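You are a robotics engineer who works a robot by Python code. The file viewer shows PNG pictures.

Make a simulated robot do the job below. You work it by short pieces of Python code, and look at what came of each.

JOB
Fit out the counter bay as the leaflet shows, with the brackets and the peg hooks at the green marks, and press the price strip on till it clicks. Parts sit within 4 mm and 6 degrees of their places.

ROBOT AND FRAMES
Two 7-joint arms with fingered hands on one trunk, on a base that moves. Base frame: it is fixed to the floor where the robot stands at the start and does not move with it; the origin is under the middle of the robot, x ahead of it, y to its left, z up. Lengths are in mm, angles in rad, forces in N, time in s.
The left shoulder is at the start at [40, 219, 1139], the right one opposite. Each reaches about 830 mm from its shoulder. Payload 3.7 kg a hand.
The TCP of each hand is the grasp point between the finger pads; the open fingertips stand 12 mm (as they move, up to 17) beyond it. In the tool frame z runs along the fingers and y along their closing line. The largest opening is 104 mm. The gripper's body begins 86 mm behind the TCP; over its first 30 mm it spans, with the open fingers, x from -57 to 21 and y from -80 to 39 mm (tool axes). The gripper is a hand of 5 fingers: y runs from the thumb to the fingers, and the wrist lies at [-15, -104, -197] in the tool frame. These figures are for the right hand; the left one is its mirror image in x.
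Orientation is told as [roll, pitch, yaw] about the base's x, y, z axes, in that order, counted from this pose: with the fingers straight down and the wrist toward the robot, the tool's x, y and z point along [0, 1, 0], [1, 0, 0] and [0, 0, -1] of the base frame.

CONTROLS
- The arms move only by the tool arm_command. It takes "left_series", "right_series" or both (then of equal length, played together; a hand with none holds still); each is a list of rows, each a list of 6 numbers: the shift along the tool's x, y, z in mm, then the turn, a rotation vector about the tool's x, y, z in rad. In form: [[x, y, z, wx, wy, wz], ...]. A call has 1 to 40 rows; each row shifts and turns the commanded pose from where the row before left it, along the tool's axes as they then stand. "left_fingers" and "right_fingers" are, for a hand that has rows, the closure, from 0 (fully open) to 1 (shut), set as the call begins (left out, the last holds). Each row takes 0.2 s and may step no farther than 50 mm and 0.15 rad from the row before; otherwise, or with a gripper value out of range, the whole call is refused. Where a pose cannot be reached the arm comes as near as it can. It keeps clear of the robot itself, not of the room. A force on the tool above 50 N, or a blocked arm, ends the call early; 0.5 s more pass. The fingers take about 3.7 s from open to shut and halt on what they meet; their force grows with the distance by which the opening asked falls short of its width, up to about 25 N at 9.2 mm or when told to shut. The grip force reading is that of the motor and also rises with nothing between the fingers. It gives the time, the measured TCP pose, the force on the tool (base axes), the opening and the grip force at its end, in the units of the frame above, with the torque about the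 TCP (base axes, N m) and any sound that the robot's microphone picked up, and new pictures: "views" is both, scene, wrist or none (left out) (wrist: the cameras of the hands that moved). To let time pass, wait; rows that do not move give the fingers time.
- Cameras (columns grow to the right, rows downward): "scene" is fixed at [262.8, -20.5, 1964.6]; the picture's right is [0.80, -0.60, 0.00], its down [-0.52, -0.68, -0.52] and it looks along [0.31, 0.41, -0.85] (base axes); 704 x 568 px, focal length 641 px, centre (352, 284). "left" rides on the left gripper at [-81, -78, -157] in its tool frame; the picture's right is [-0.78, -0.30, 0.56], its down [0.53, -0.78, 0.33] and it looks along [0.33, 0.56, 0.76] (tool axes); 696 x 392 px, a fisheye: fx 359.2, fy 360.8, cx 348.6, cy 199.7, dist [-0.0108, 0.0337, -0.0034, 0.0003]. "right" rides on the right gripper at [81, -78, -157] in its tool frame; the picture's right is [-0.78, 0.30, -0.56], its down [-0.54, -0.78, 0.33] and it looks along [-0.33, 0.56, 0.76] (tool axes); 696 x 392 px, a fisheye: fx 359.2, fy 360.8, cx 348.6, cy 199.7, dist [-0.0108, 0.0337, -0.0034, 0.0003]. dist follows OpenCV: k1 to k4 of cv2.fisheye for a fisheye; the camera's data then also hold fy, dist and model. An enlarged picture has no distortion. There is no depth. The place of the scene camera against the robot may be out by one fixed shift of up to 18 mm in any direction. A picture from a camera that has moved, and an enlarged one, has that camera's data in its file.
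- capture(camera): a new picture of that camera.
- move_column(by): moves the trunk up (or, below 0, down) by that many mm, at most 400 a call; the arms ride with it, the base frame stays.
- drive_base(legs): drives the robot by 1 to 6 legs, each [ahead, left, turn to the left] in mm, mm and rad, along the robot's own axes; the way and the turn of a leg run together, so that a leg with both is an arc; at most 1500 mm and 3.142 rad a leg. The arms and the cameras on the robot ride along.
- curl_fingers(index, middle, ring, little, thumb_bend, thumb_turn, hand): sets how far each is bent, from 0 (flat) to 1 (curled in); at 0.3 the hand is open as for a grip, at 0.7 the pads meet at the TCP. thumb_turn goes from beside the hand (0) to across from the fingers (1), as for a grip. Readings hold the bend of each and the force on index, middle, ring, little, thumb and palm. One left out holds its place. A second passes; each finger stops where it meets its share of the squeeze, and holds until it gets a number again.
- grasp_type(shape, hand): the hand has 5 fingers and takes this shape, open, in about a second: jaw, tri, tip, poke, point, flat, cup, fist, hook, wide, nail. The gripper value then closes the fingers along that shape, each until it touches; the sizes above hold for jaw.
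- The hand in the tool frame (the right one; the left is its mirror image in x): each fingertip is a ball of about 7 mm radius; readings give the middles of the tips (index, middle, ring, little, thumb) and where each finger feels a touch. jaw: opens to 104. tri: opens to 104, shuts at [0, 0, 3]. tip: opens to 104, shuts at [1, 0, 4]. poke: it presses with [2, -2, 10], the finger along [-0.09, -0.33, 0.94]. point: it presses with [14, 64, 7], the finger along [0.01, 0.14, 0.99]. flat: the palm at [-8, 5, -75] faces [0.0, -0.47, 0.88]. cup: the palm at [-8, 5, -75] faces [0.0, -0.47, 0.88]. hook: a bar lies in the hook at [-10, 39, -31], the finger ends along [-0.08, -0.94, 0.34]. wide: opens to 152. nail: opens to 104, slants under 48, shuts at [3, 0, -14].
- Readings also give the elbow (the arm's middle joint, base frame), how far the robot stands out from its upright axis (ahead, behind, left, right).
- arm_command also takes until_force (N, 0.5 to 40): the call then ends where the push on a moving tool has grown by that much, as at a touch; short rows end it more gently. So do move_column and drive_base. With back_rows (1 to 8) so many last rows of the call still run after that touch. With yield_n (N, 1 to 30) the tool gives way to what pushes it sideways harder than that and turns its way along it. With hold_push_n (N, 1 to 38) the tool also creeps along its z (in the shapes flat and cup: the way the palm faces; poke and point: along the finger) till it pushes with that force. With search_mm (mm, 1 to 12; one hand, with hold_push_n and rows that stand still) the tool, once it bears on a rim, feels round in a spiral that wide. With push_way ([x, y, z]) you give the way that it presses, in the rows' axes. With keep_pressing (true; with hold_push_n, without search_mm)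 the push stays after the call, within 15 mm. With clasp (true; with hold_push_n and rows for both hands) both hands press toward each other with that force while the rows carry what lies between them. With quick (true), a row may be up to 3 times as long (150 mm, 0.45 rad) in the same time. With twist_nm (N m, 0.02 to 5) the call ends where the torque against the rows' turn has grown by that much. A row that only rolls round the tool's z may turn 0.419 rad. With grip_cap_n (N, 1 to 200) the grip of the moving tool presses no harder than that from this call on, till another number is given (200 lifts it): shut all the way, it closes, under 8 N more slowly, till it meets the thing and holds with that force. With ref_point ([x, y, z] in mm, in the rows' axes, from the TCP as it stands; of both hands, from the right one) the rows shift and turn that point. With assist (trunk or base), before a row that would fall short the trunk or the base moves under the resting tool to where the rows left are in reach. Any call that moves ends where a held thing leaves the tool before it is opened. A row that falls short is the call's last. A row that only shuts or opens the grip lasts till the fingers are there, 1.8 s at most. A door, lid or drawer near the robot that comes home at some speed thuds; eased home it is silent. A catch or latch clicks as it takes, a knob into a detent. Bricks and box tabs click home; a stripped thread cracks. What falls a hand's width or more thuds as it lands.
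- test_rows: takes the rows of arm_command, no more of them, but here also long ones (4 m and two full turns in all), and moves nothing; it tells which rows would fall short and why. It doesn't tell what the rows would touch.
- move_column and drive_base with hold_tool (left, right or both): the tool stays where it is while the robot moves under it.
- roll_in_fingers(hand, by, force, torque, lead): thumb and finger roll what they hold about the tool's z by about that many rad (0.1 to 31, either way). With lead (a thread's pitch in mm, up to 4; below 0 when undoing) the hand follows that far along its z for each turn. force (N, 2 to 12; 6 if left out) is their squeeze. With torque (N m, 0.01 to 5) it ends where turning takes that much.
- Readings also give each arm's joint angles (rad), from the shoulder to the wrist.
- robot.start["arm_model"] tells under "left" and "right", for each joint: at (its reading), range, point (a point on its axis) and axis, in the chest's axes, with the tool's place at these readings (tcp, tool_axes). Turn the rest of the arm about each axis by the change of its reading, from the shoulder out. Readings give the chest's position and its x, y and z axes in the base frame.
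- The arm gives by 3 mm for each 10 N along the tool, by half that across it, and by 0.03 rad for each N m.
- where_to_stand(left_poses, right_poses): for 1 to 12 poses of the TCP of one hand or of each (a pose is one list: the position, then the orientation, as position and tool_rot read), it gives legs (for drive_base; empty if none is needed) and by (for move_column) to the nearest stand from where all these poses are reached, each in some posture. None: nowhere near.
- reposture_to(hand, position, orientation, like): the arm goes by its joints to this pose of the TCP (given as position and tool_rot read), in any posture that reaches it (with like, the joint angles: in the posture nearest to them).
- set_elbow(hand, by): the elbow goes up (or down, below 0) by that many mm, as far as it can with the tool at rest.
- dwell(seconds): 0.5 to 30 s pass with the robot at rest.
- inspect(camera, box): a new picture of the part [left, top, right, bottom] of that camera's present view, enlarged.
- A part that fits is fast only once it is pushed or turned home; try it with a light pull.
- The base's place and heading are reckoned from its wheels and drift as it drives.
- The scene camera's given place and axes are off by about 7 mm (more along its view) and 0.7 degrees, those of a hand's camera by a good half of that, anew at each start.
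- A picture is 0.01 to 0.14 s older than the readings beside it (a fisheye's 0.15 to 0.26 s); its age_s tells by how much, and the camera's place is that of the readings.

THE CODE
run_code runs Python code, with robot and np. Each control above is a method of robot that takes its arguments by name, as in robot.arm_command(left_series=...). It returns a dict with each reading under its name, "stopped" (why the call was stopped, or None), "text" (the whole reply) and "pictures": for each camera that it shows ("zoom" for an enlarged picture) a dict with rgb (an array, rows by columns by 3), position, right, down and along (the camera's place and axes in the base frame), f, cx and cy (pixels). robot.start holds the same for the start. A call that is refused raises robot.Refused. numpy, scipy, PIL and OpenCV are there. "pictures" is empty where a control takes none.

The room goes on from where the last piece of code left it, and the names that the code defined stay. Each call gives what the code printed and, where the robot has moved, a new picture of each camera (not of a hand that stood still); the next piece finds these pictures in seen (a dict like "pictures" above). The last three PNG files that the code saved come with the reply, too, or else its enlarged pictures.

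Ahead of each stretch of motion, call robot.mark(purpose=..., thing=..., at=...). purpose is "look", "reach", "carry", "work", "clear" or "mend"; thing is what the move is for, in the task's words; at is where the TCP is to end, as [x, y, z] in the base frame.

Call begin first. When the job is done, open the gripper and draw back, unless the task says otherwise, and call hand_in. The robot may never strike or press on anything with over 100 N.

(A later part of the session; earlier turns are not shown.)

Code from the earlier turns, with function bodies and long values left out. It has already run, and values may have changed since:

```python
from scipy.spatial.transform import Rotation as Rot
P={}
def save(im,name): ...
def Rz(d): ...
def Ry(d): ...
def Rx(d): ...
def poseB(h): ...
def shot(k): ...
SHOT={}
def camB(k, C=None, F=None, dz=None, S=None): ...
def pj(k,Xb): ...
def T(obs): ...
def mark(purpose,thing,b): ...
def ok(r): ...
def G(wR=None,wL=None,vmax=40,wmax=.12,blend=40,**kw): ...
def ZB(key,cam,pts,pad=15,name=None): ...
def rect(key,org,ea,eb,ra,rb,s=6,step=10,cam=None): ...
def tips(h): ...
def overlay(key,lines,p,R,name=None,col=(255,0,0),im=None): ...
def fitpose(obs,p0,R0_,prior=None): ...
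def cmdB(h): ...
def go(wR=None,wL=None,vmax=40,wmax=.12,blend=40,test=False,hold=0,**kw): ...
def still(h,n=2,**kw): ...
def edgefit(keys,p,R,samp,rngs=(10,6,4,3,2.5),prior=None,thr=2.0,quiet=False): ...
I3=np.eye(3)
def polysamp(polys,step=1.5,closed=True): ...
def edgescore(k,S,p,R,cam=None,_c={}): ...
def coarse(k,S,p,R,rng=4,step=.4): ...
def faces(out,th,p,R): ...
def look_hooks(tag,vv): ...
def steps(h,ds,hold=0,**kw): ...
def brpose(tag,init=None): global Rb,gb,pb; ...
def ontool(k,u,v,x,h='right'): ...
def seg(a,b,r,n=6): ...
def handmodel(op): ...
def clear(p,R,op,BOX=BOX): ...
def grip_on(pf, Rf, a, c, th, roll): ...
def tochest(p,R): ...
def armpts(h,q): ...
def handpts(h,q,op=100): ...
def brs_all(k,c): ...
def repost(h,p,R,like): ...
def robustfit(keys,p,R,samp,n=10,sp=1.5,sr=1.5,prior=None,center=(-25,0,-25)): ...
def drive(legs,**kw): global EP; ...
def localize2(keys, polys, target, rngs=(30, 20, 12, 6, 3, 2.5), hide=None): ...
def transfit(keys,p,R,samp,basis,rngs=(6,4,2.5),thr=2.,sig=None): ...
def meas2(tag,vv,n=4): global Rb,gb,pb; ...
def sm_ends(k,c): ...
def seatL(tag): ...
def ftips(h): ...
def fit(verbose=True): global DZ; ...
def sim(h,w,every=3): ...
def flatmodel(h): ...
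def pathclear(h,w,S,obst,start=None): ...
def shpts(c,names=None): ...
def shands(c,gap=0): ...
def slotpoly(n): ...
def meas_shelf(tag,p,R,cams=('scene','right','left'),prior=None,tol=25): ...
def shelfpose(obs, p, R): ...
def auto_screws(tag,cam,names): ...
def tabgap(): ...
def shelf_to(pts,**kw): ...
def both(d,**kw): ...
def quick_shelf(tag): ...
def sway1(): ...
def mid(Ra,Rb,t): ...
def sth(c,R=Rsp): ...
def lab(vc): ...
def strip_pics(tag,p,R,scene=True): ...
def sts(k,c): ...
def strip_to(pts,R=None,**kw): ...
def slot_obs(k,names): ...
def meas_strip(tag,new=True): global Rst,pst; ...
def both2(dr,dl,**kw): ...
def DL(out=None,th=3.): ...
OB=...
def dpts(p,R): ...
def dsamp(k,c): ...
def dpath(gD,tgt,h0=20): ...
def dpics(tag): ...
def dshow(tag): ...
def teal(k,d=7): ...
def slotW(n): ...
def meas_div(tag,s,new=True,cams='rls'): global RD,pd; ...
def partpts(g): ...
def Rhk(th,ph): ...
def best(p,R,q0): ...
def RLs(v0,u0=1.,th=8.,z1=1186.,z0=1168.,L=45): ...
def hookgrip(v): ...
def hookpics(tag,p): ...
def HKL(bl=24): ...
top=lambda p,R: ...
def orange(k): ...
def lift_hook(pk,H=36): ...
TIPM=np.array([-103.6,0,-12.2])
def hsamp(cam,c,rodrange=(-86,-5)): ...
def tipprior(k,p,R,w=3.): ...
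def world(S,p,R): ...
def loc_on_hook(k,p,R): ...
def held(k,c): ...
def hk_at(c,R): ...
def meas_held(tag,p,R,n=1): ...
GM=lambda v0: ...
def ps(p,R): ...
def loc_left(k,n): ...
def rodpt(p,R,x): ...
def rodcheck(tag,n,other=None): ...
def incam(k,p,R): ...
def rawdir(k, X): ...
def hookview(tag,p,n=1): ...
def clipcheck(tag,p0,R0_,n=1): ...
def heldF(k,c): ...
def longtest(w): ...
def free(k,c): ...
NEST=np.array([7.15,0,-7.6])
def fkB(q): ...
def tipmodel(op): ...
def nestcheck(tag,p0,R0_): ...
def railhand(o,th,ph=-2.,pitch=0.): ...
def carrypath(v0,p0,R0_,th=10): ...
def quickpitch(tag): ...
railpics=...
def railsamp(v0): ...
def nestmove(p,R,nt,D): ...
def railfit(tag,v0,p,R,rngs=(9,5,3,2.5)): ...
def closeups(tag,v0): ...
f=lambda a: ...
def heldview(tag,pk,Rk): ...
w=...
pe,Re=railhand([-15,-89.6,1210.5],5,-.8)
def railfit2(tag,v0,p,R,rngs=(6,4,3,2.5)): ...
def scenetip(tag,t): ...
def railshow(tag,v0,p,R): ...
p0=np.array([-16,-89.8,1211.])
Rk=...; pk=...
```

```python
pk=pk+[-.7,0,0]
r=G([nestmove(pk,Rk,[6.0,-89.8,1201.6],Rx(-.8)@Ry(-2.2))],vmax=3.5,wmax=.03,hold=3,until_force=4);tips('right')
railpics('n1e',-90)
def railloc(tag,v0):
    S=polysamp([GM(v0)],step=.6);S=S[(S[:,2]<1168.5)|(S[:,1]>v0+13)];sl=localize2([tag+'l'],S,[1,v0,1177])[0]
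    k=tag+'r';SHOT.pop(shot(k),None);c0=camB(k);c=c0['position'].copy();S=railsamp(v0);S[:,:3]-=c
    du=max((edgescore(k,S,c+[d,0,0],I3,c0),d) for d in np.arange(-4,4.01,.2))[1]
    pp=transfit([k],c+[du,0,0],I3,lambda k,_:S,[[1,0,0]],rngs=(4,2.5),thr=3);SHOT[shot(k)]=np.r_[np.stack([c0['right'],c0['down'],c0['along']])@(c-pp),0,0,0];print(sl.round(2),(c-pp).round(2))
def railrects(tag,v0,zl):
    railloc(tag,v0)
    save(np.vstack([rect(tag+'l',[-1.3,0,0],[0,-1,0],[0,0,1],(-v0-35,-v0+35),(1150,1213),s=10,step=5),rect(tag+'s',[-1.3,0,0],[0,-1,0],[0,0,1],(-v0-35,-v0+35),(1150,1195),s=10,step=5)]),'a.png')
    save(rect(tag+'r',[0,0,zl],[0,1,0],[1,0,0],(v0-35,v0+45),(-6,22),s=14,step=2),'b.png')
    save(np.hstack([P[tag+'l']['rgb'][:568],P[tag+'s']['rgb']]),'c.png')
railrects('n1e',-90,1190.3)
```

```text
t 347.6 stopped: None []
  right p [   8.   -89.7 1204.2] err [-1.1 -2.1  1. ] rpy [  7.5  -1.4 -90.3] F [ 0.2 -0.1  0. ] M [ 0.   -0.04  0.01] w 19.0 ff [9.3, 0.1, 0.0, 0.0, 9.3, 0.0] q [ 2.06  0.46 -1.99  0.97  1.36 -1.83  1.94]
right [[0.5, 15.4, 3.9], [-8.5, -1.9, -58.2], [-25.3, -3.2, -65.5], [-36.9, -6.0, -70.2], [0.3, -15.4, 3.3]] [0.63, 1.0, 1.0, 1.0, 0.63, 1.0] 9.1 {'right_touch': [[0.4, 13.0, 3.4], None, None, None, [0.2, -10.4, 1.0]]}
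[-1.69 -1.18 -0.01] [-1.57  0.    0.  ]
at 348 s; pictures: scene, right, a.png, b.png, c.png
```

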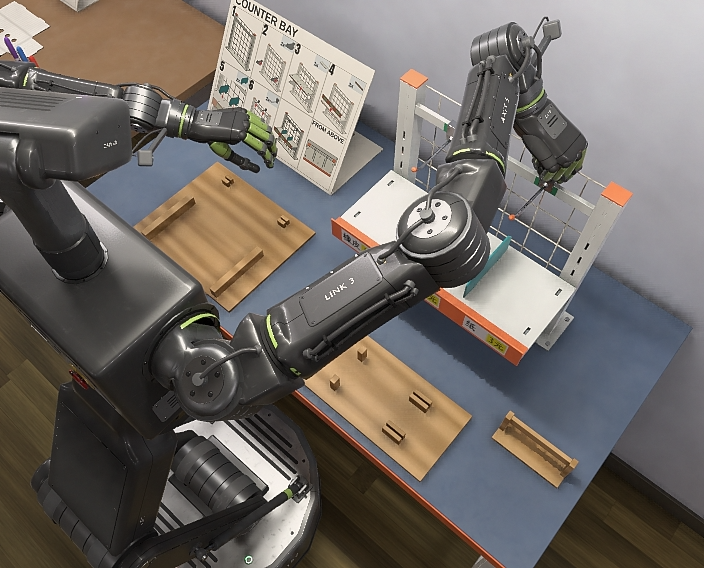

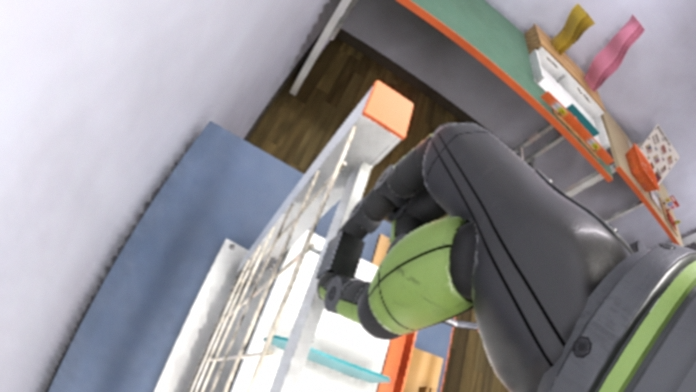

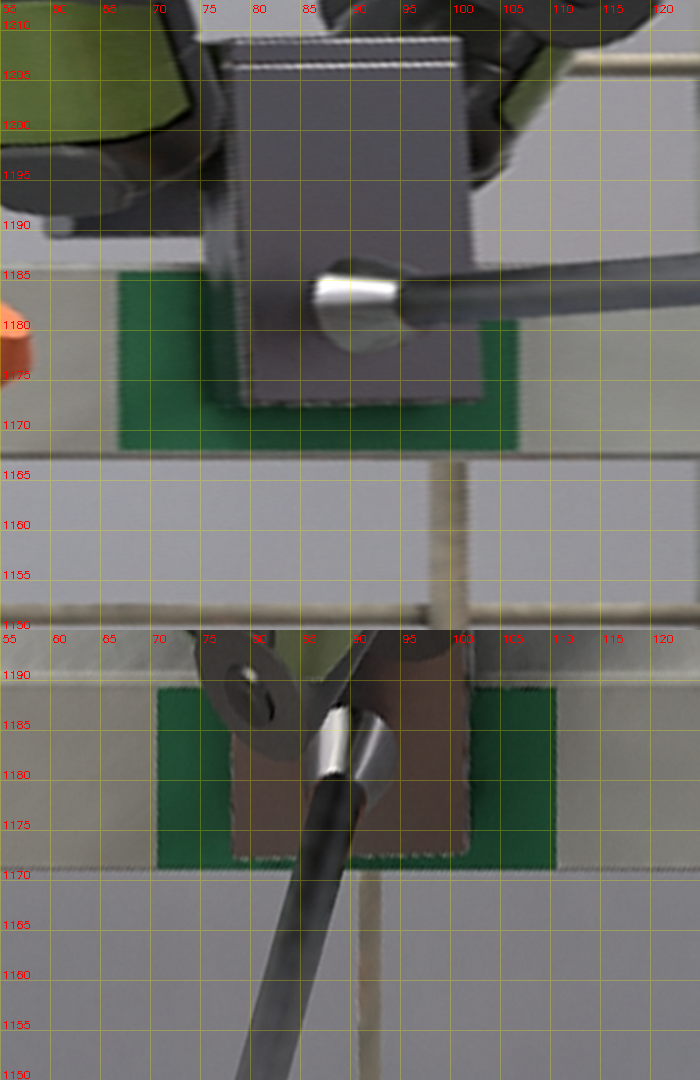

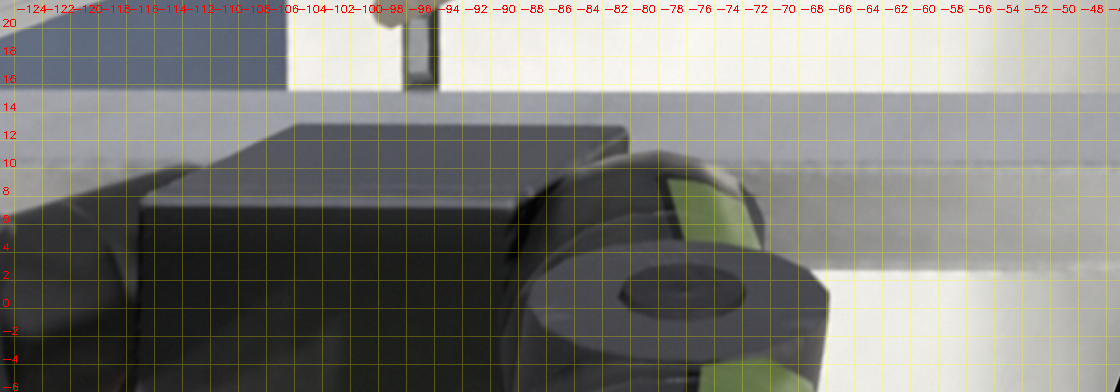

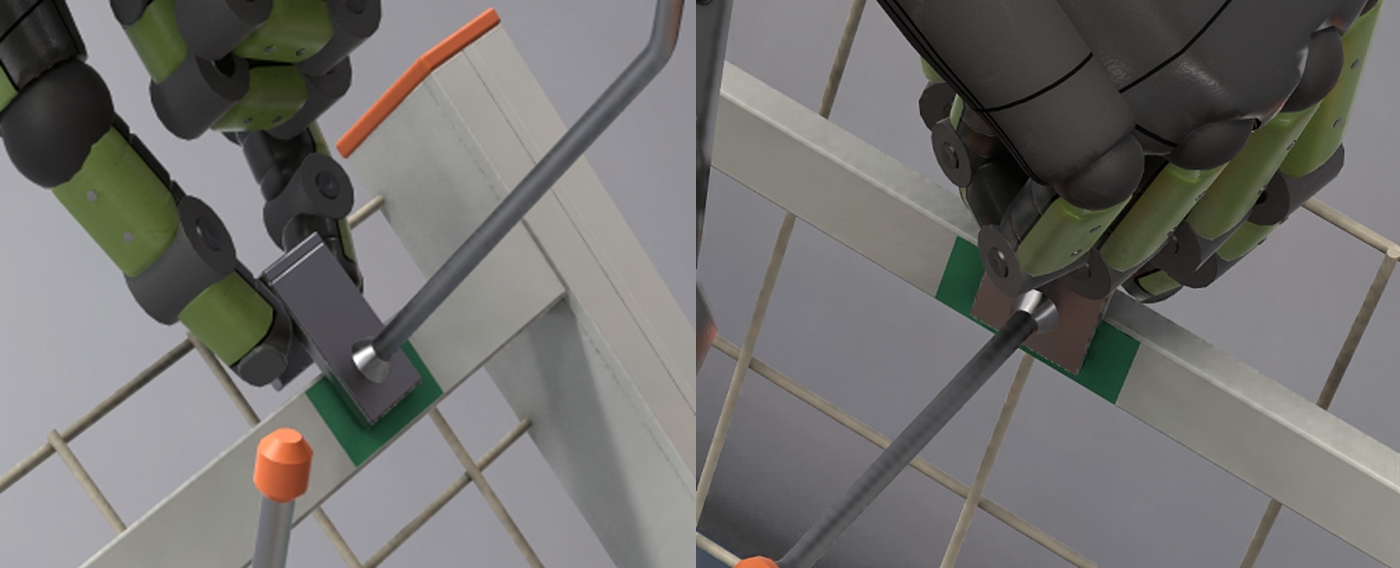

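```python
r=steps('right',[[.25,0,-1.0],[.1,0,-1.6],[0,0,-1.6],[0,0,-1.4],[0,0,-1.0],[0,0,-.8]],hold=3,until_force=5);tips('right')
railpics('n1f',-90);railrects('n1f',-90,1185.)
```

```text
t 349.6 stopped: None []
  right p [   6.5  -89.8 1199.6] err [-2.9 -2.2  3.8] rpy [  7.7  -1.4 -90.2] F [-1.4  0.4  3.2] M [0.06 0.04 0.01] w 17.1 ff [10.0, 0.1, 0.0, 0.1, 12.5, 0.1] q [ 2.05  0.46 -1.99  0.98  1.35 -1.82  1.95]
right [[-0.3, 15.6, 3.9], [-8.5, -1.9, -58.2], [-25.3, -3.2, -65.5], [-36.9, -6.0, -70.2], [0.3, -15.4, 3.3]] [0.63, 1.0, 1.0, 1.0, 0.64, 1.0] 9.0 {'right_touch': [[0.8, 12.7, 2.1], None, None, None, [-0.8, -11.5, 3.2]]}
[-1.55 -1.07  0.85] [0.05 0.   0.  ]
at 350 s; pictures: scene, right, a.png, b.png, c.png
```

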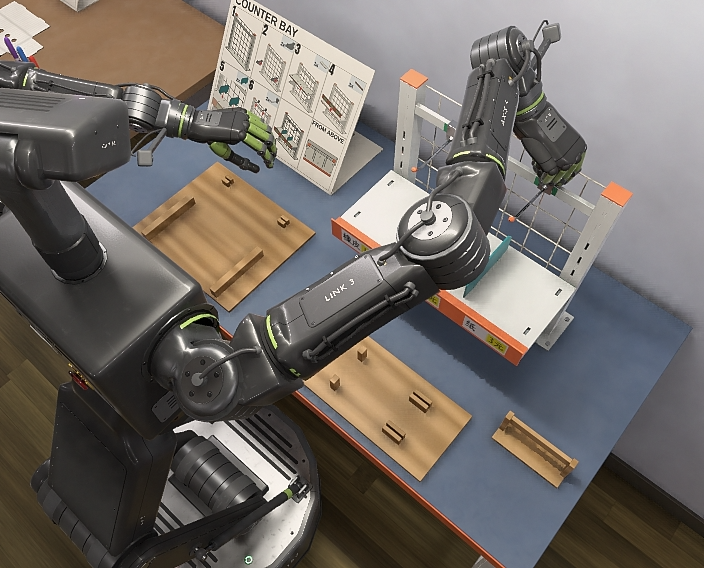

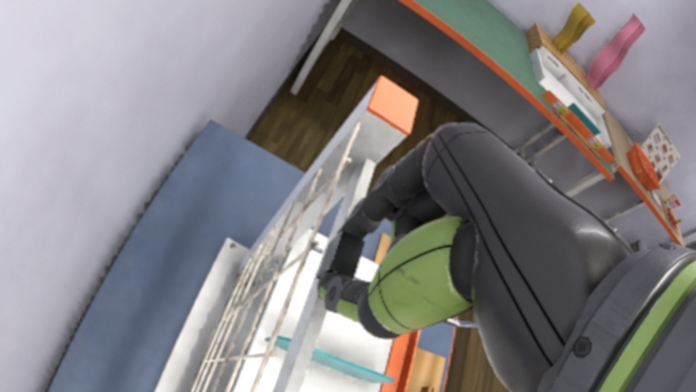

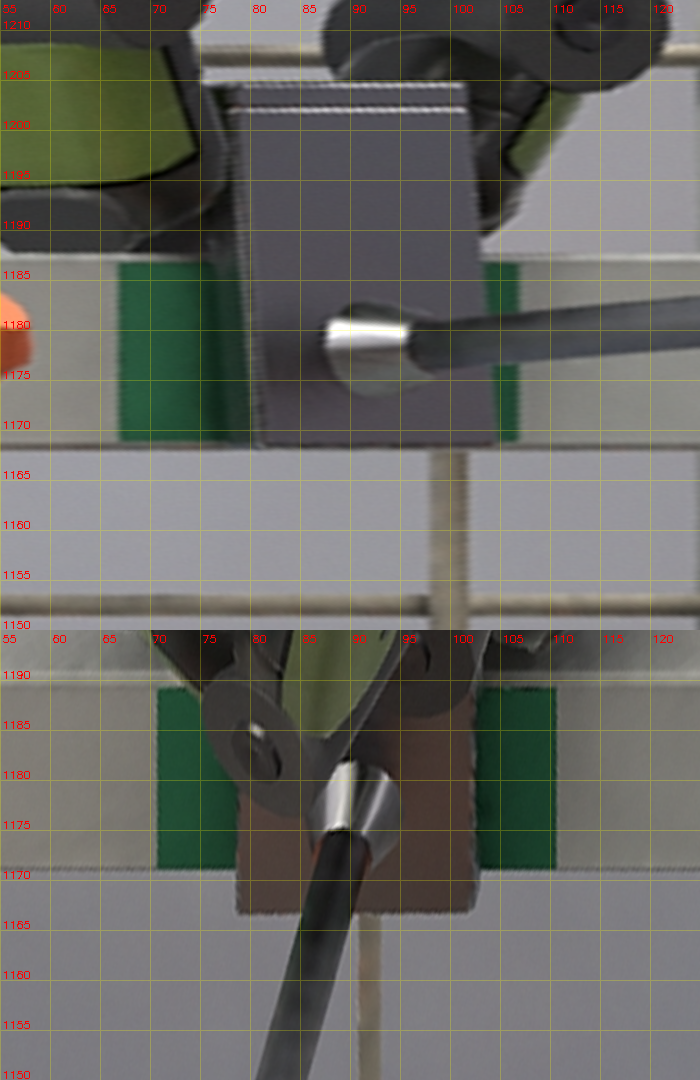

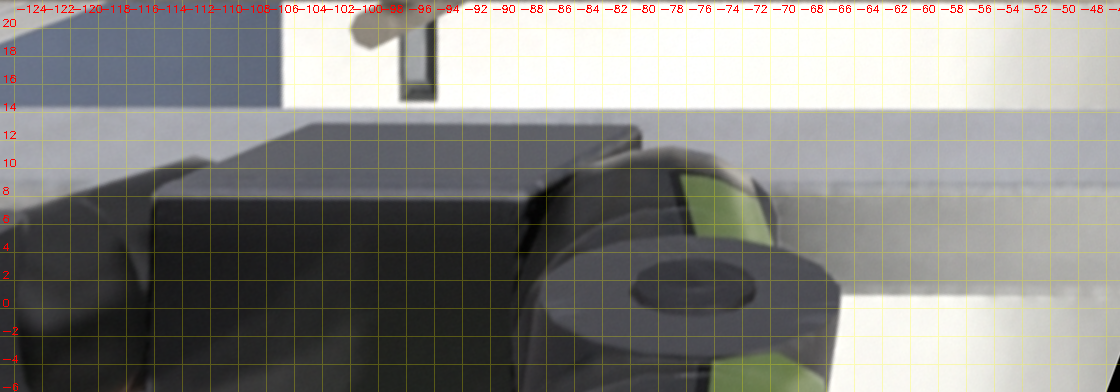

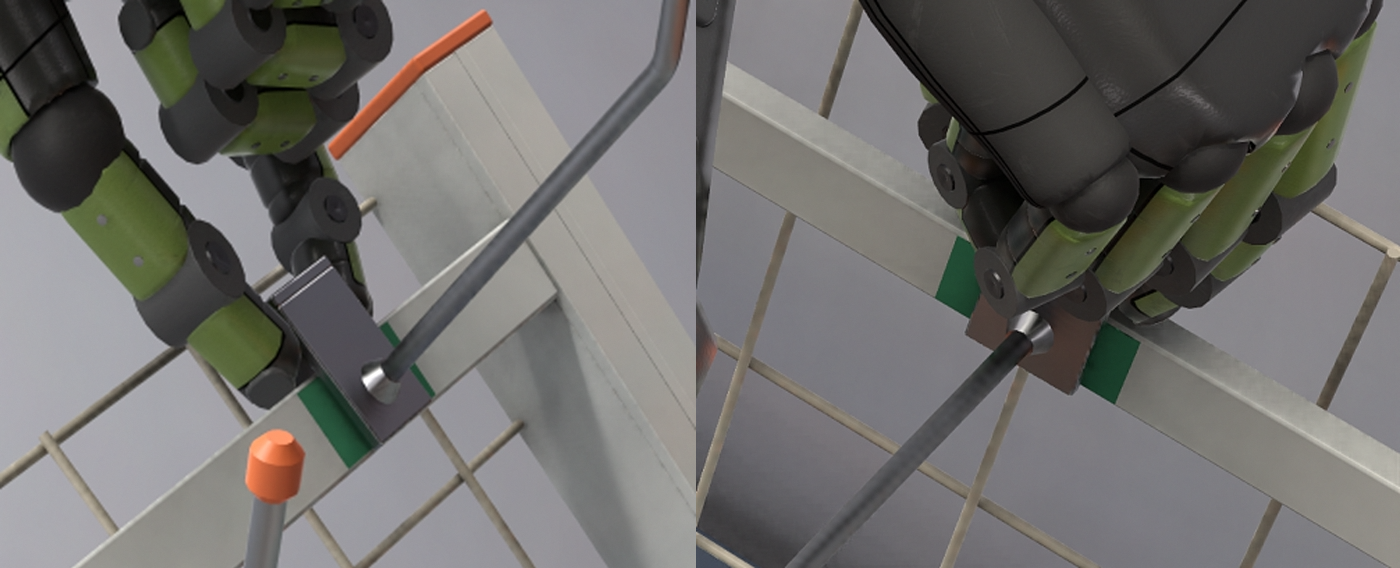

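```python
r=still('right',3,right_fingers=0.7);tips('right')
railpics('n1g',-90);railrects('n1g',-90,1171.)
```

```text
t 351.3 stopped: None []
  right p [   7.4  -92.4 1201.1] err [-2.  -4.8  5.3] rpy [  7.8  -1.3 -90.2] F [-0.3 -0.9  4. ] M [ 0.16  0.01 -0.03] w 34.3 ff [0.1, 0.0, 0.0, 0.0, 5.6, 0.1] q [ 2.05  0.46 -1.99  0.98  1.35 -1.82  1.95]
right [[-0.4, 22.7, 4.1], [-8.9, -4.4, -46.5], [-26.2, -6.4, -56.0], [-36.3, -8.8, -61.9], [0.3, -24.4, 2.2]] [0.57, 0.93, 0.96, 0.96, 0.57, 1.0] 0.0 {'right_touch': [None, None, None, None, [-5.9, -27.4, 11.0]]}
[-1.61 -1.11  0.84] [-0.01  0.    0.  ]
at 351 s; pictures: scene, right, a.png, b.png, c.png
```

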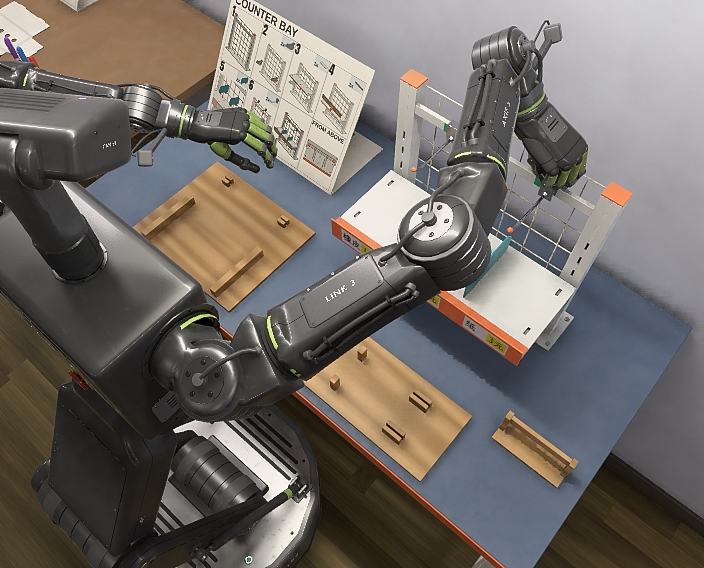

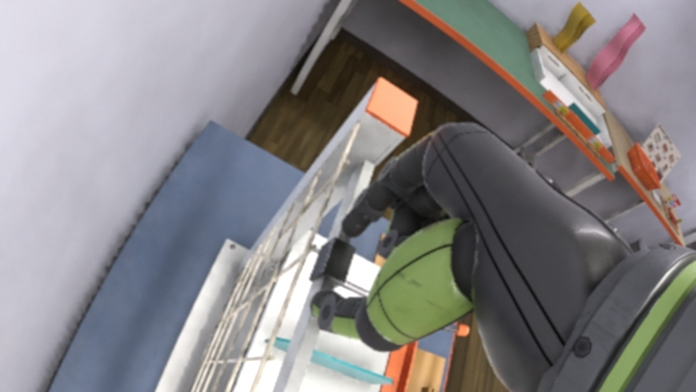

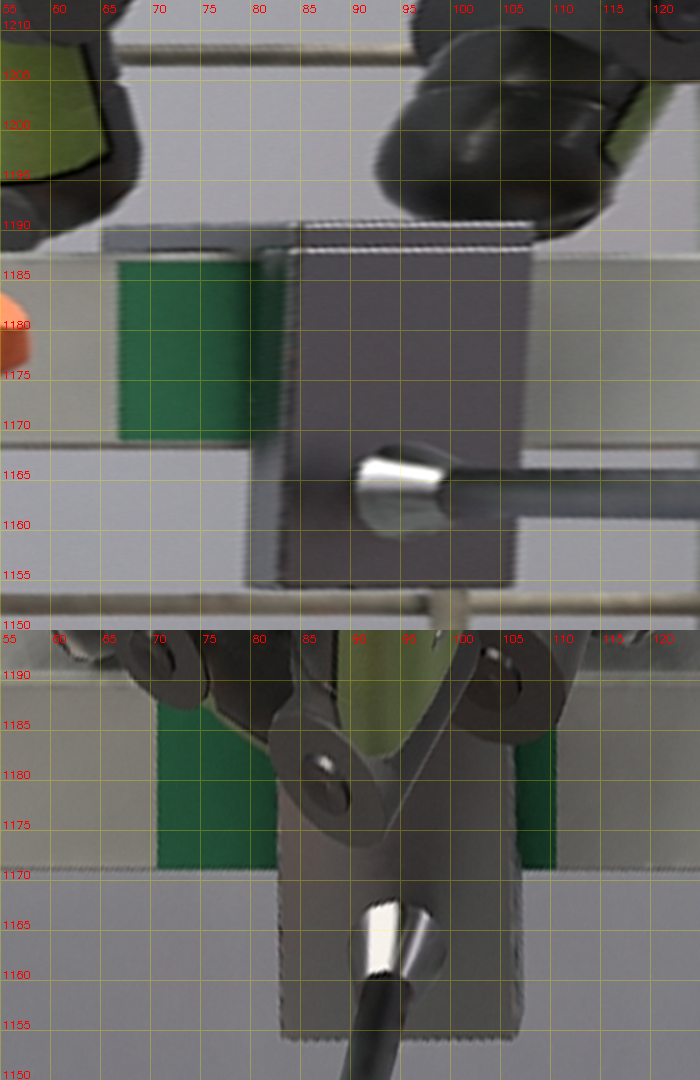

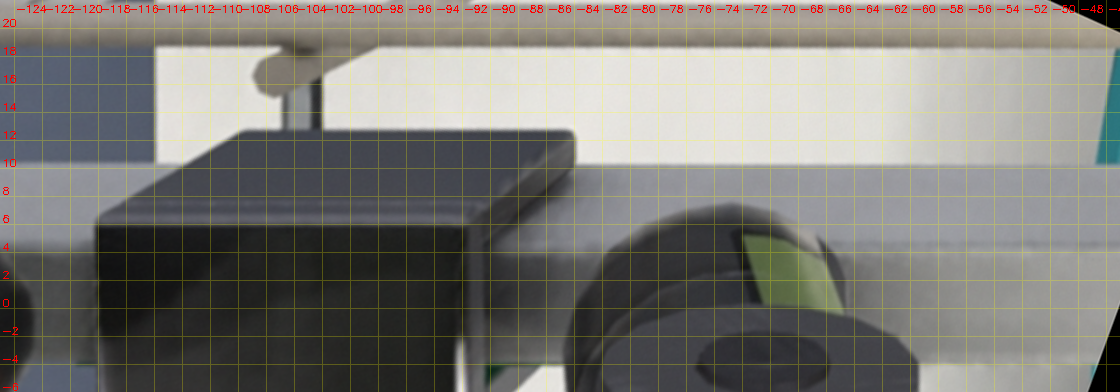

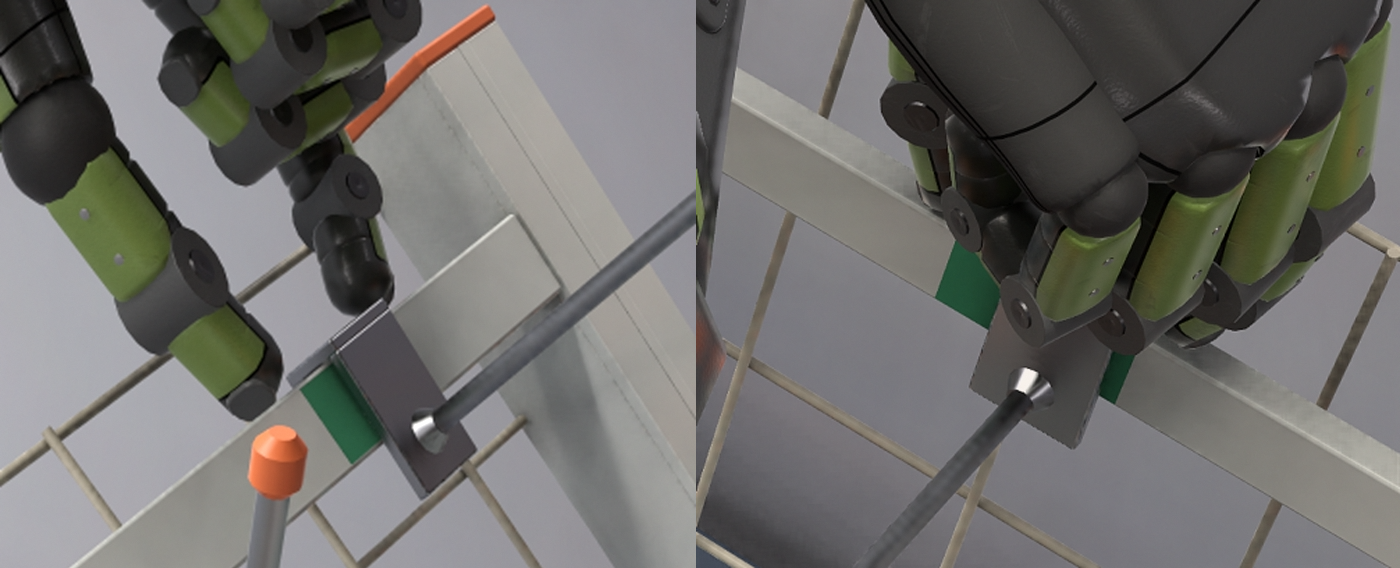

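```python
def hookv(tag,v0):
    im=rect(tag+'s',[-1.0,0,0],[0,-1,0],[0,0,1],(-v0-35,-v0+35),(1150,1195),s=10,step=1000).astype('f4')
    g=im[(1195-1176)*10:(1195-1173)*10].mean(0);gr=np.where(g[:,1]>g[:,0]*1.5)[0]
    a=im[(1195-1158)*10:(1195-1156)*10].mean((0,2));d=np.convolve(a,[1,1,1,0,-1,-1,-1],'same');l=150+d[150:290].argmin();rr=420+d[420:560].argmax()
    print('green',(-v0-35+gr[[0,-1]]/10).round(1),'clip',np.round([-v0-35+l/10,-v0-35+rr/10],1),'clip centre - mark centre (to the right)',round((l+119-(gr[0]+gr[-1])/2)/10,1))
hookv('n1g',-90)
pc,Rc=cmdB('right');mark('work','peg hook',pc+[0,4,3])
r=G([(pc+[0,0.3,2.2],Rx(3)@Rc),(pc+[0,3.2,2.2],Rx(3)@Rc)],vmax=1.5,wmax=.03,blend=1,hold=3,until_force=6);tips('right')
railpics('n1h',-90);railrects('n1h',-90,1171.);hookv('n1h',-90)
```

```text
green [ 70.7 110.4] clip [ 82.8 107.3] clip centre - mark centre (to the right) 4.2
t 353.3 stopped: None []
  right p [   9.   -86.1 1200. ] err [-0.4 -1.7  2. ] rpy [  7.4   1.5 -90.3] F [-0.3 -0.4  0.2] M [ 0.01 -0.01  0.01] w 33.0 ff [0.7, 0.0, 0.1, 0.0, 0.0, 0.1] q [ 2.05  0.47 -1.96  0.96  1.38 -1.82  1.94]
right [[-0.4, 22.7, 4.1], [-8.9, -4.4, -46.5], [-25.2, -7.0, -55.0], [-36.3, -8.8, -61.9], [-0.2, -24.4, 3.6]] [0.57, 0.93, 0.95, 0.96, 0.57, 1.0] 0.0 {'right_touch': [[-0.4, 19.7, 9.4], None, None, None, None]}
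[3.33 2.37 2.78] [-1.46  0.    0.  ]
green [ 70.7 110.4] clip [ 80.6 105. ] clip centre - mark centre (to the right) 2.0
at 353 s; pictures: scene, right, a.png, b.png, c.png
```

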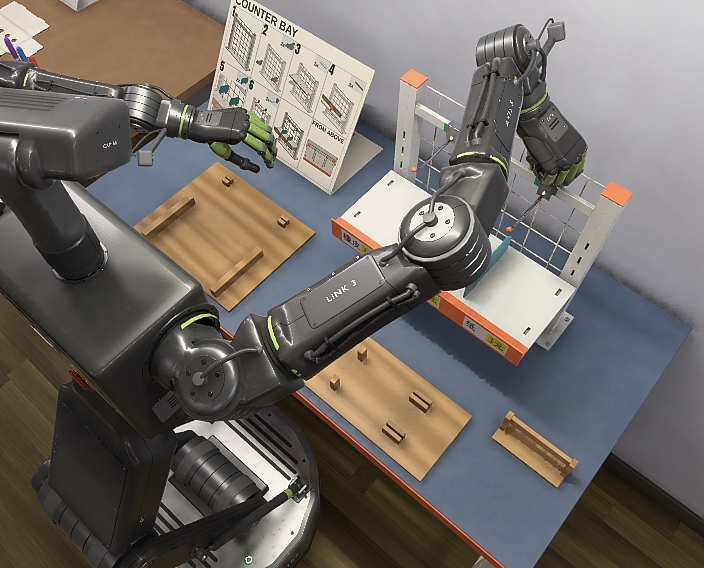

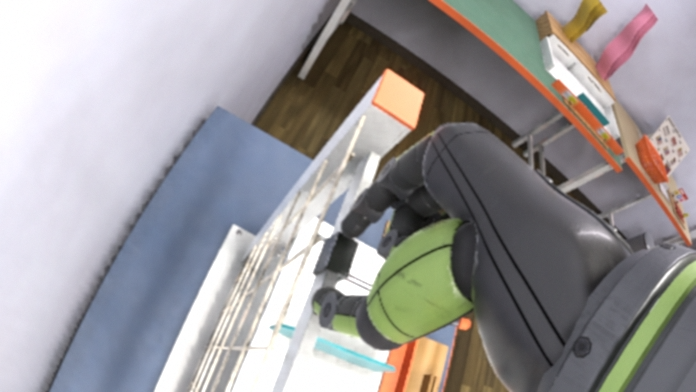

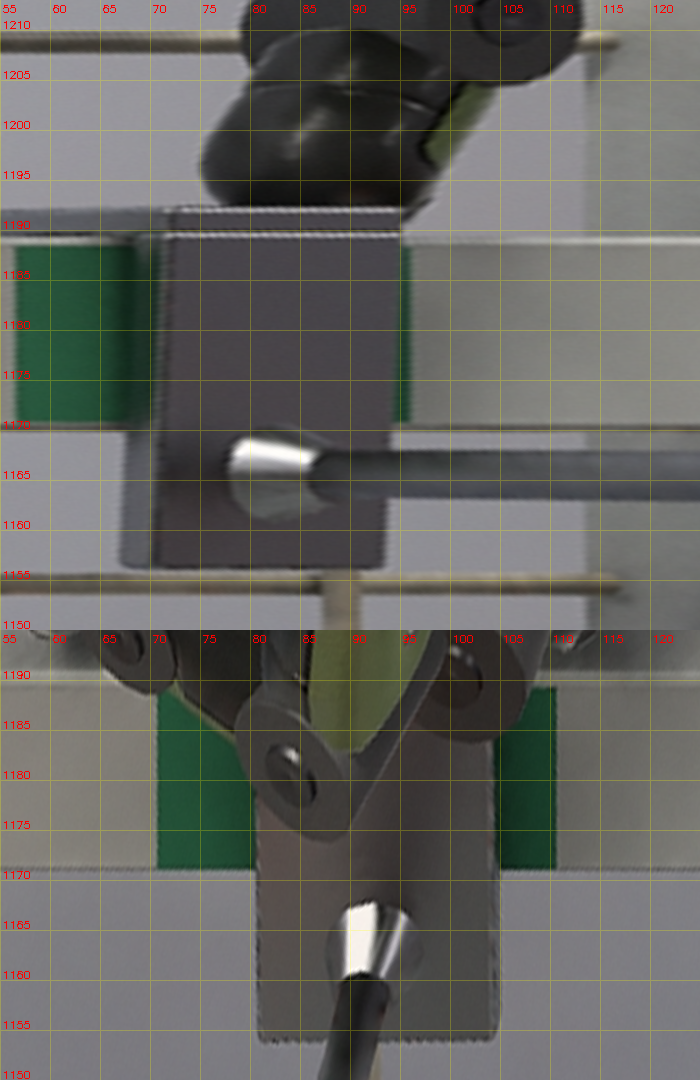

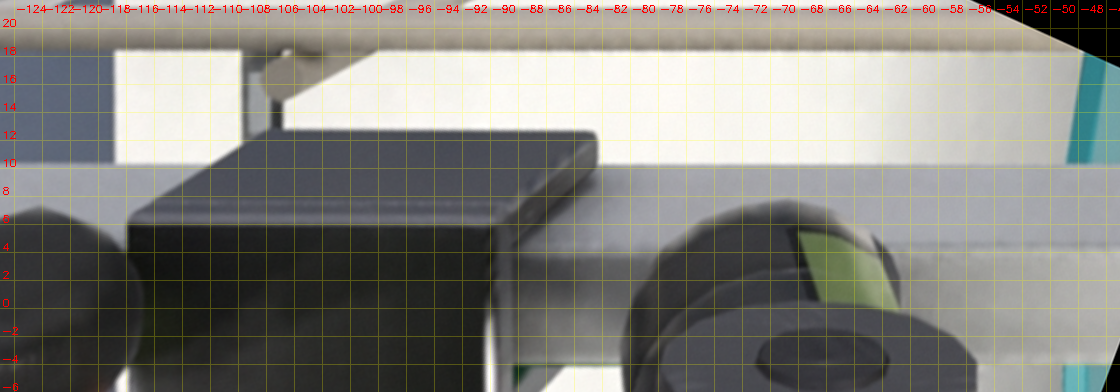

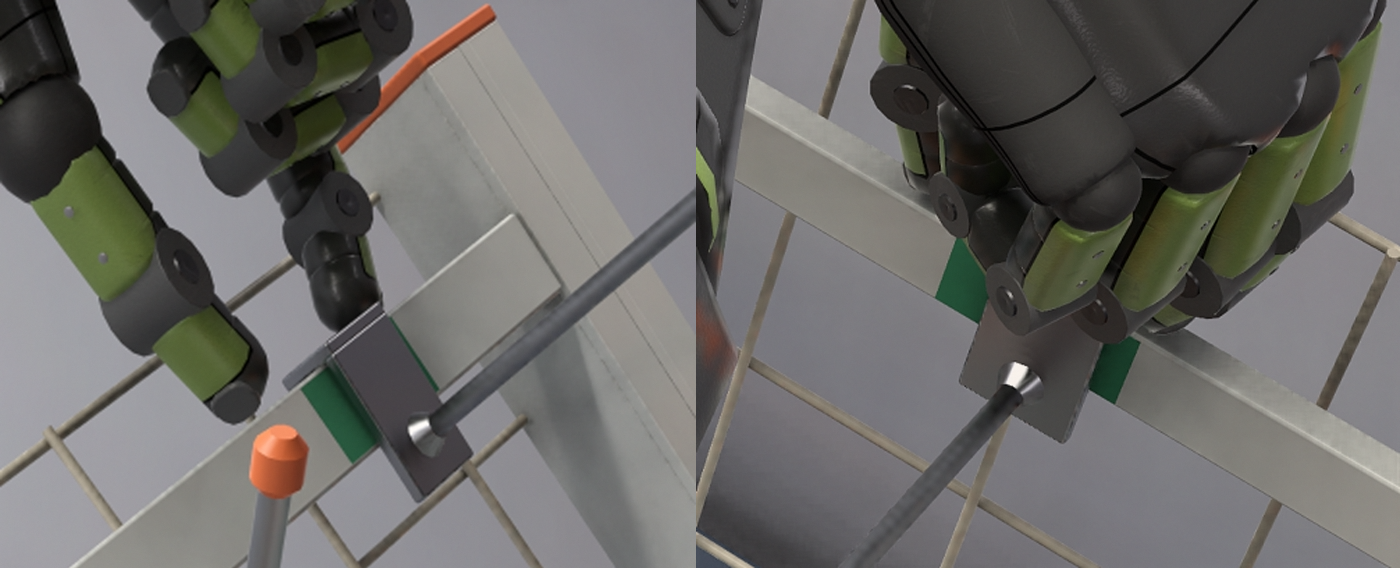

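```python
r=steps('right',[[0,0.9,0],[0,0.8,0]],hold=3,until_force=4)
railpics('n1i',-90);hookv('n1i',-90);save(np.hstack([P['n1il']['rgb'][:568],P['n1is']['rgb']]),'c.png')
pc,Rc=cmdB('right');pl,Rl=cmdB('left')
wR=[(pc+[-5,-4,30],Rc),([-120,-120,1250],Rz(25)@Rhk(18,8)),([-290,-200,1150],Rz(55)@Rhk(22,8))]
wL=[(pl+[-90,20,0],Rl)]
OB['hookR']=(np.array([-110,-96,1160]),np.array([0,-84,1180]));OB['clipR']=(np.array([-2,-102,1153]),np.array([13,-78,1190.5]))
go(wR,vmax=36,wmax=.11,blend=25,test=2);print(pathclear('right',wR[1:],tipmodel(60),OB,start=wR[0]));sim('right',wR)
```

```text
t 354.7 stopped: None []
  right p [   6.7  -84.9 1199.6] err [-2.7 -2.2  1.6] rpy [  7.4   1.4 -90.3] F [ 0.4 -1.   2.1] M [-0.08 -0.04  0.03] w 32.0 ff [3.1, 0.0, 0.0, 0.1, 0.0, 0.0] q [ 2.05  0.47 -1.96  0.96  1.38 -1.82  1.95]
green [ 70.7 110.4] clip [ 79.5 104. ] clip centre - mark centre (to the right) 0.8
14 rows: ['every row is in reach']
{'rail': 28, 'grid': 13, 'upR': 23, 'hookR': 44, 'clipR': 31}
right 0 [   9.  -83. 1198.] [ 2.04  0.45 -1.96  0.95  1.38 -1.82  1.94] 0.0 elbow [-300.  -92. 1353.]
right 3 [ -23.  -94. 1233.] [ 2.16  0.6  -1.93  1.18  1.39 -1.84  1.93] 0.0 elbow [-335. -136. 1371.]
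right 6 [-114. -120. 1245.] [ 2.32  1.06 -1.84  1.73  1.41 -1.76  1.82] 0.0 elbow [-435. -239. 1340.]
right 9 [-207. -161. 1199.] [ 2.39  1.52 -1.8   2.06  1.42 -1.69  1.48] 0.0 elbow [-538. -288. 1248.]
right 12 [-283. -197. 1154.] [ 2.42  1.91 -1.74  2.17  1.48 -1.67  1.03] 0.0 elbow [-619. -278. 1160.]
right 13 [-290. -200. 1150.] [ 2.42  1.94 -1.73  2.17  1.49 -1.67  0.98] 0.0 elbow [-626. -275. 1153.]
at 355 s; pictures: scene, c.png
```

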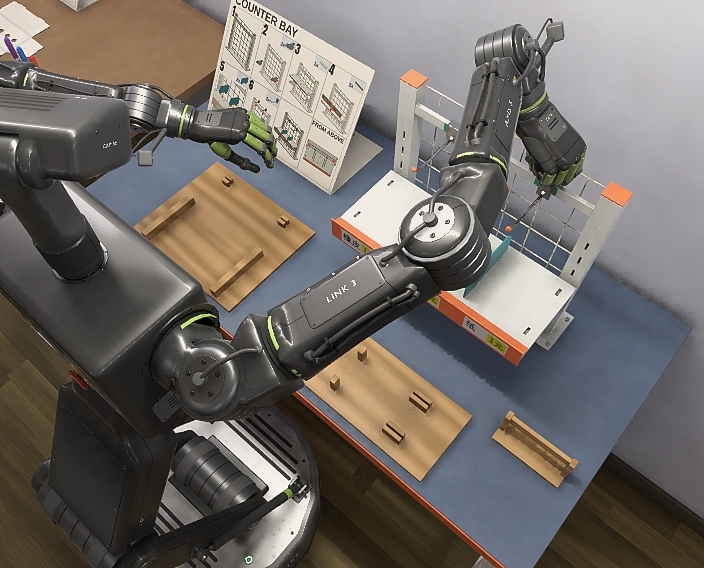

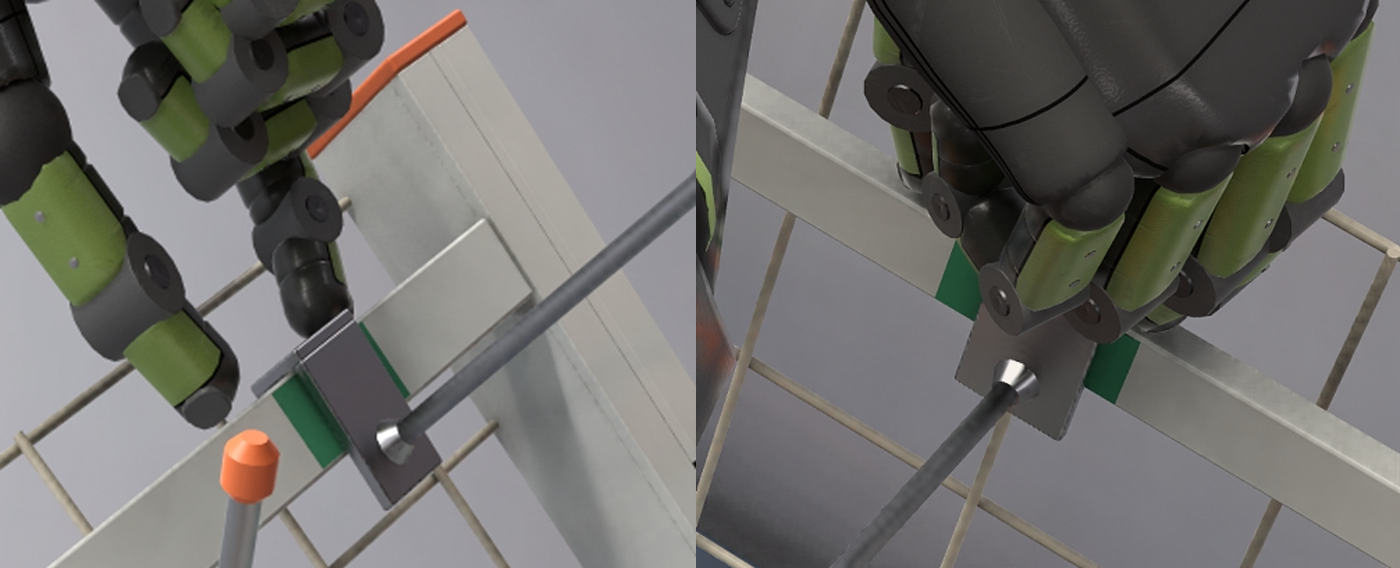

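```python
print(wR)
print(poseB('right'), poseB('left'))
try: print(wL)
except Exception as e: print(e)
```

```text
[(array([   4.389,  -86.692, 1227.999]), array([[ 0.992, -0.001,  0.125],
       [-0.004, -1.   ,  0.024],
       [ 0.125, -0.024, -0.992]])), ([-120, -120, 1250], array([[ 0.88 ,  0.419,  0.224],
       [ 0.363, -0.897,  0.251],
       [ 0.306, -0.139, -0.942]])), ([-290, -200, 1150], array([[ 0.575,  0.811,  0.109],
       [ 0.73 , -0.568,  0.381],
       [ 0.371, -0.139, -0.918]]))]
(array([   6.672,  -84.869, 1199.563]), array([[ 0.992, -0.005,  0.13 ],
       [-0.008, -1.   ,  0.023],
       [ 0.13 , -0.024, -0.991]])) (array([-206.243,  351.142, 1082.363]), array([[ 0.816,  0.476,  0.327],
       [ 0.577, -0.667, -0.471],
       [-0.006,  0.574, -0.819]]))
[(array([-296.591,  370.394, 1083.863]), array([[ 0.815,  0.476,  0.33 ],
       [ 0.579, -0.666, -0.47 ],
       [-0.004,  0.575, -0.818]]))]
at 355 s; pictures: none, as the robot has not moved
```

```python
railpics('pre',-90)
```

```text
at 355 s; pictures: 1217_zoom.png, 1219_zoom.png, 1220_zoom.png
```

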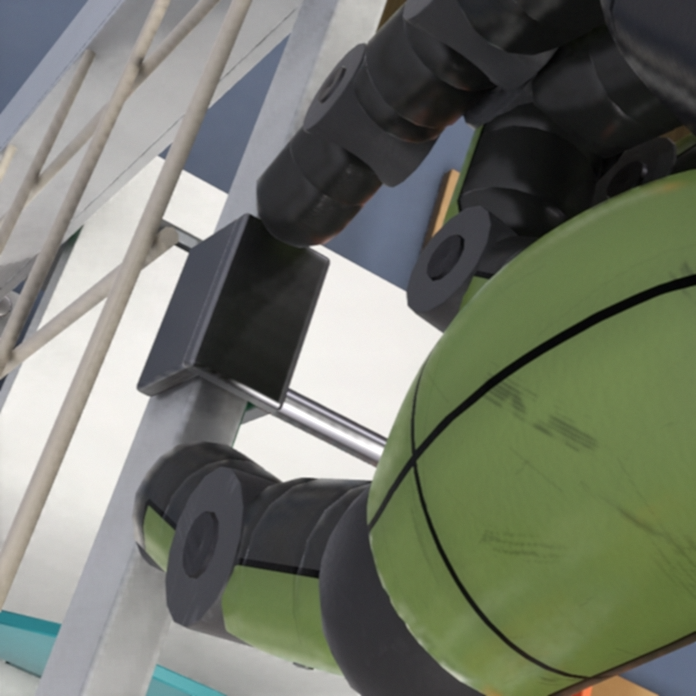

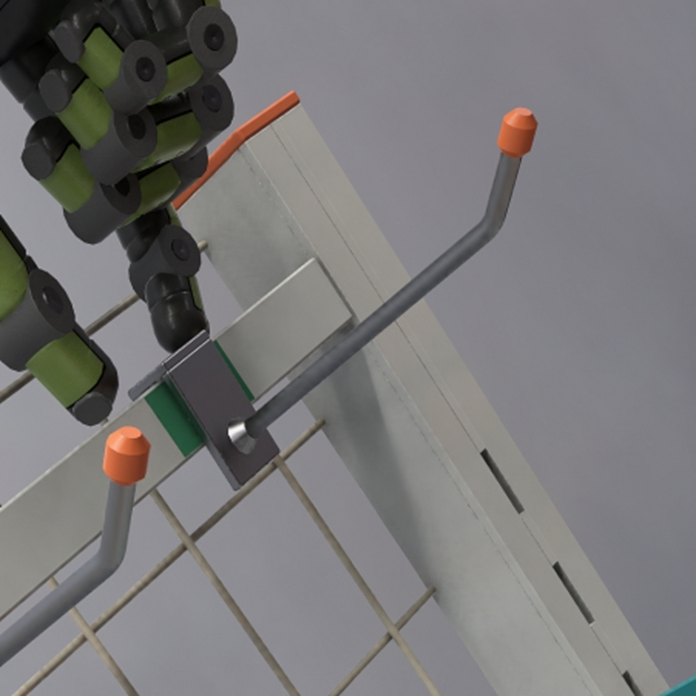

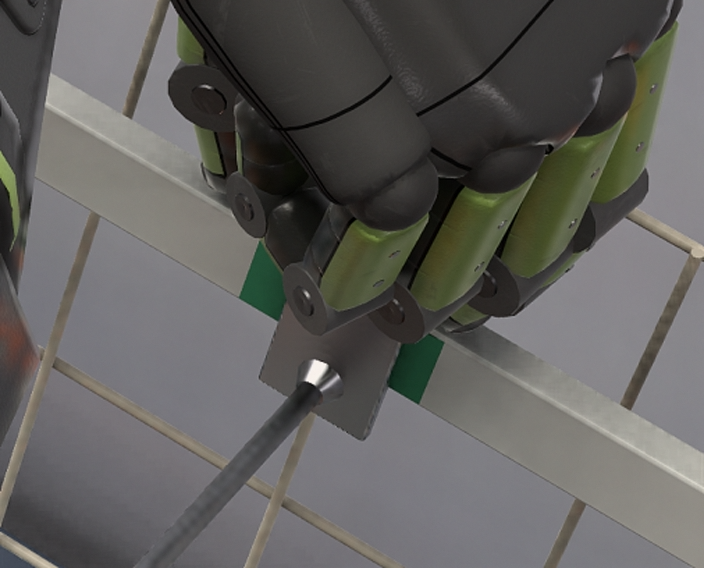

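```python
mark('clear','peg hook',wR[-1][0])
t=go(wR,wL,36,.11,25,test=2)
if ok(t):
    r=go(wR,wL,36,.11,25,right_fingers=0.0,left_fingers=0.0,hold=3)
else:
    r=G(wR,vmax=36,wmax=.11,blend=25,right_fingers=0.0,hold=3)
print(poseB('right')[0],poseB('left')[0])
```

```text
14 rows: ['left hand would fall short: row 8, 9, 10, 11, 12, 13 (row 8: joint 4 at its end (1 is at the shoulder); short by 7.0 mm and 0.0 rad; the last pose is in reach with the trunk moved by -200.0 mm; with assist the robot looks for a place from which the rows are in reach)']
t 358.8 stopped: None []
  right p [-290.3 -202.4 1151.1] err [-0.3 -2.4  1.1] rpy [ 22.3   7.8 -35. ] F [ 0.1 -0.1 -0.1] M [-0.01  0.    0.03] w 92.1 ff [0.0, 0.1, 0.0, 0.0, 0.0, 0.1] q [ 2.46  1.95 -1.77  2.15  1.48 -1.68  0.97]
[-290.31  -202.447 1151.063] [-205.926  350.674 1083.663]
at 359 s; pictures: scene, right
```

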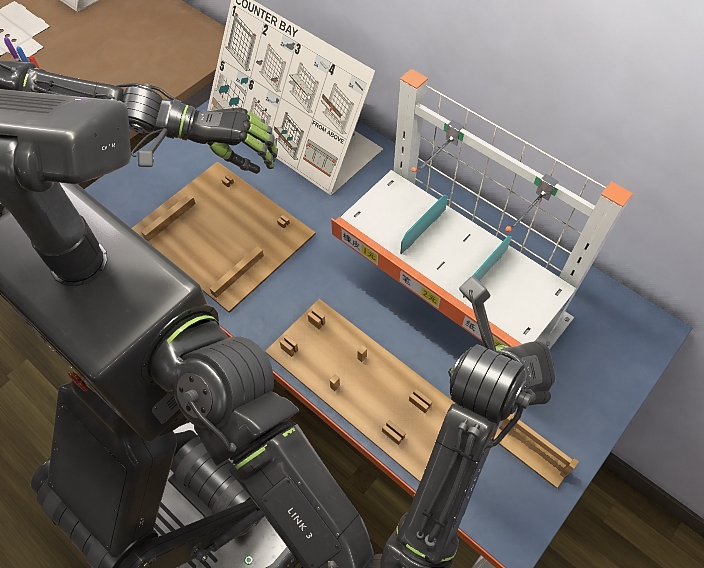

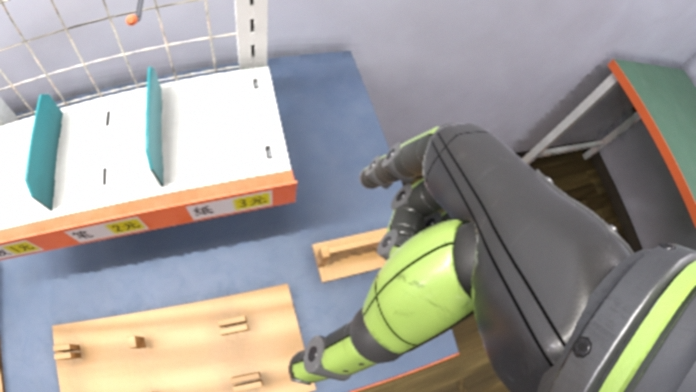

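```python
for tag,v0 in [('finL',90),('finR',-90)]:
    pts=[[-30,v0-30,1165],[-30,v0+30,1165],[20,v0-30,1200],[20,v0+30,1200],[-30,v0-30,1200],[20,v0+30,1145],[-30,v0,1145]]
    ZB(tag+'s','scene',pts,5,'-')
    try: hookv(tag,v0)
    except Exception as e: print(e)
_=robot.inspect(camera='scene',box=[200,0,390,200])
```

```text
green [-108.6  -68.9] clip [-102.2  -77.1] clip centre - mark centre (to the right) -1.6
green [ 70.7 110.4] clip [ 79.6 104. ] clip centre - mark centre (to the right) 1.0
at 361 s; pictures: 1225_zoom.png, 1226_zoom.png, 1227_zoom.png
```

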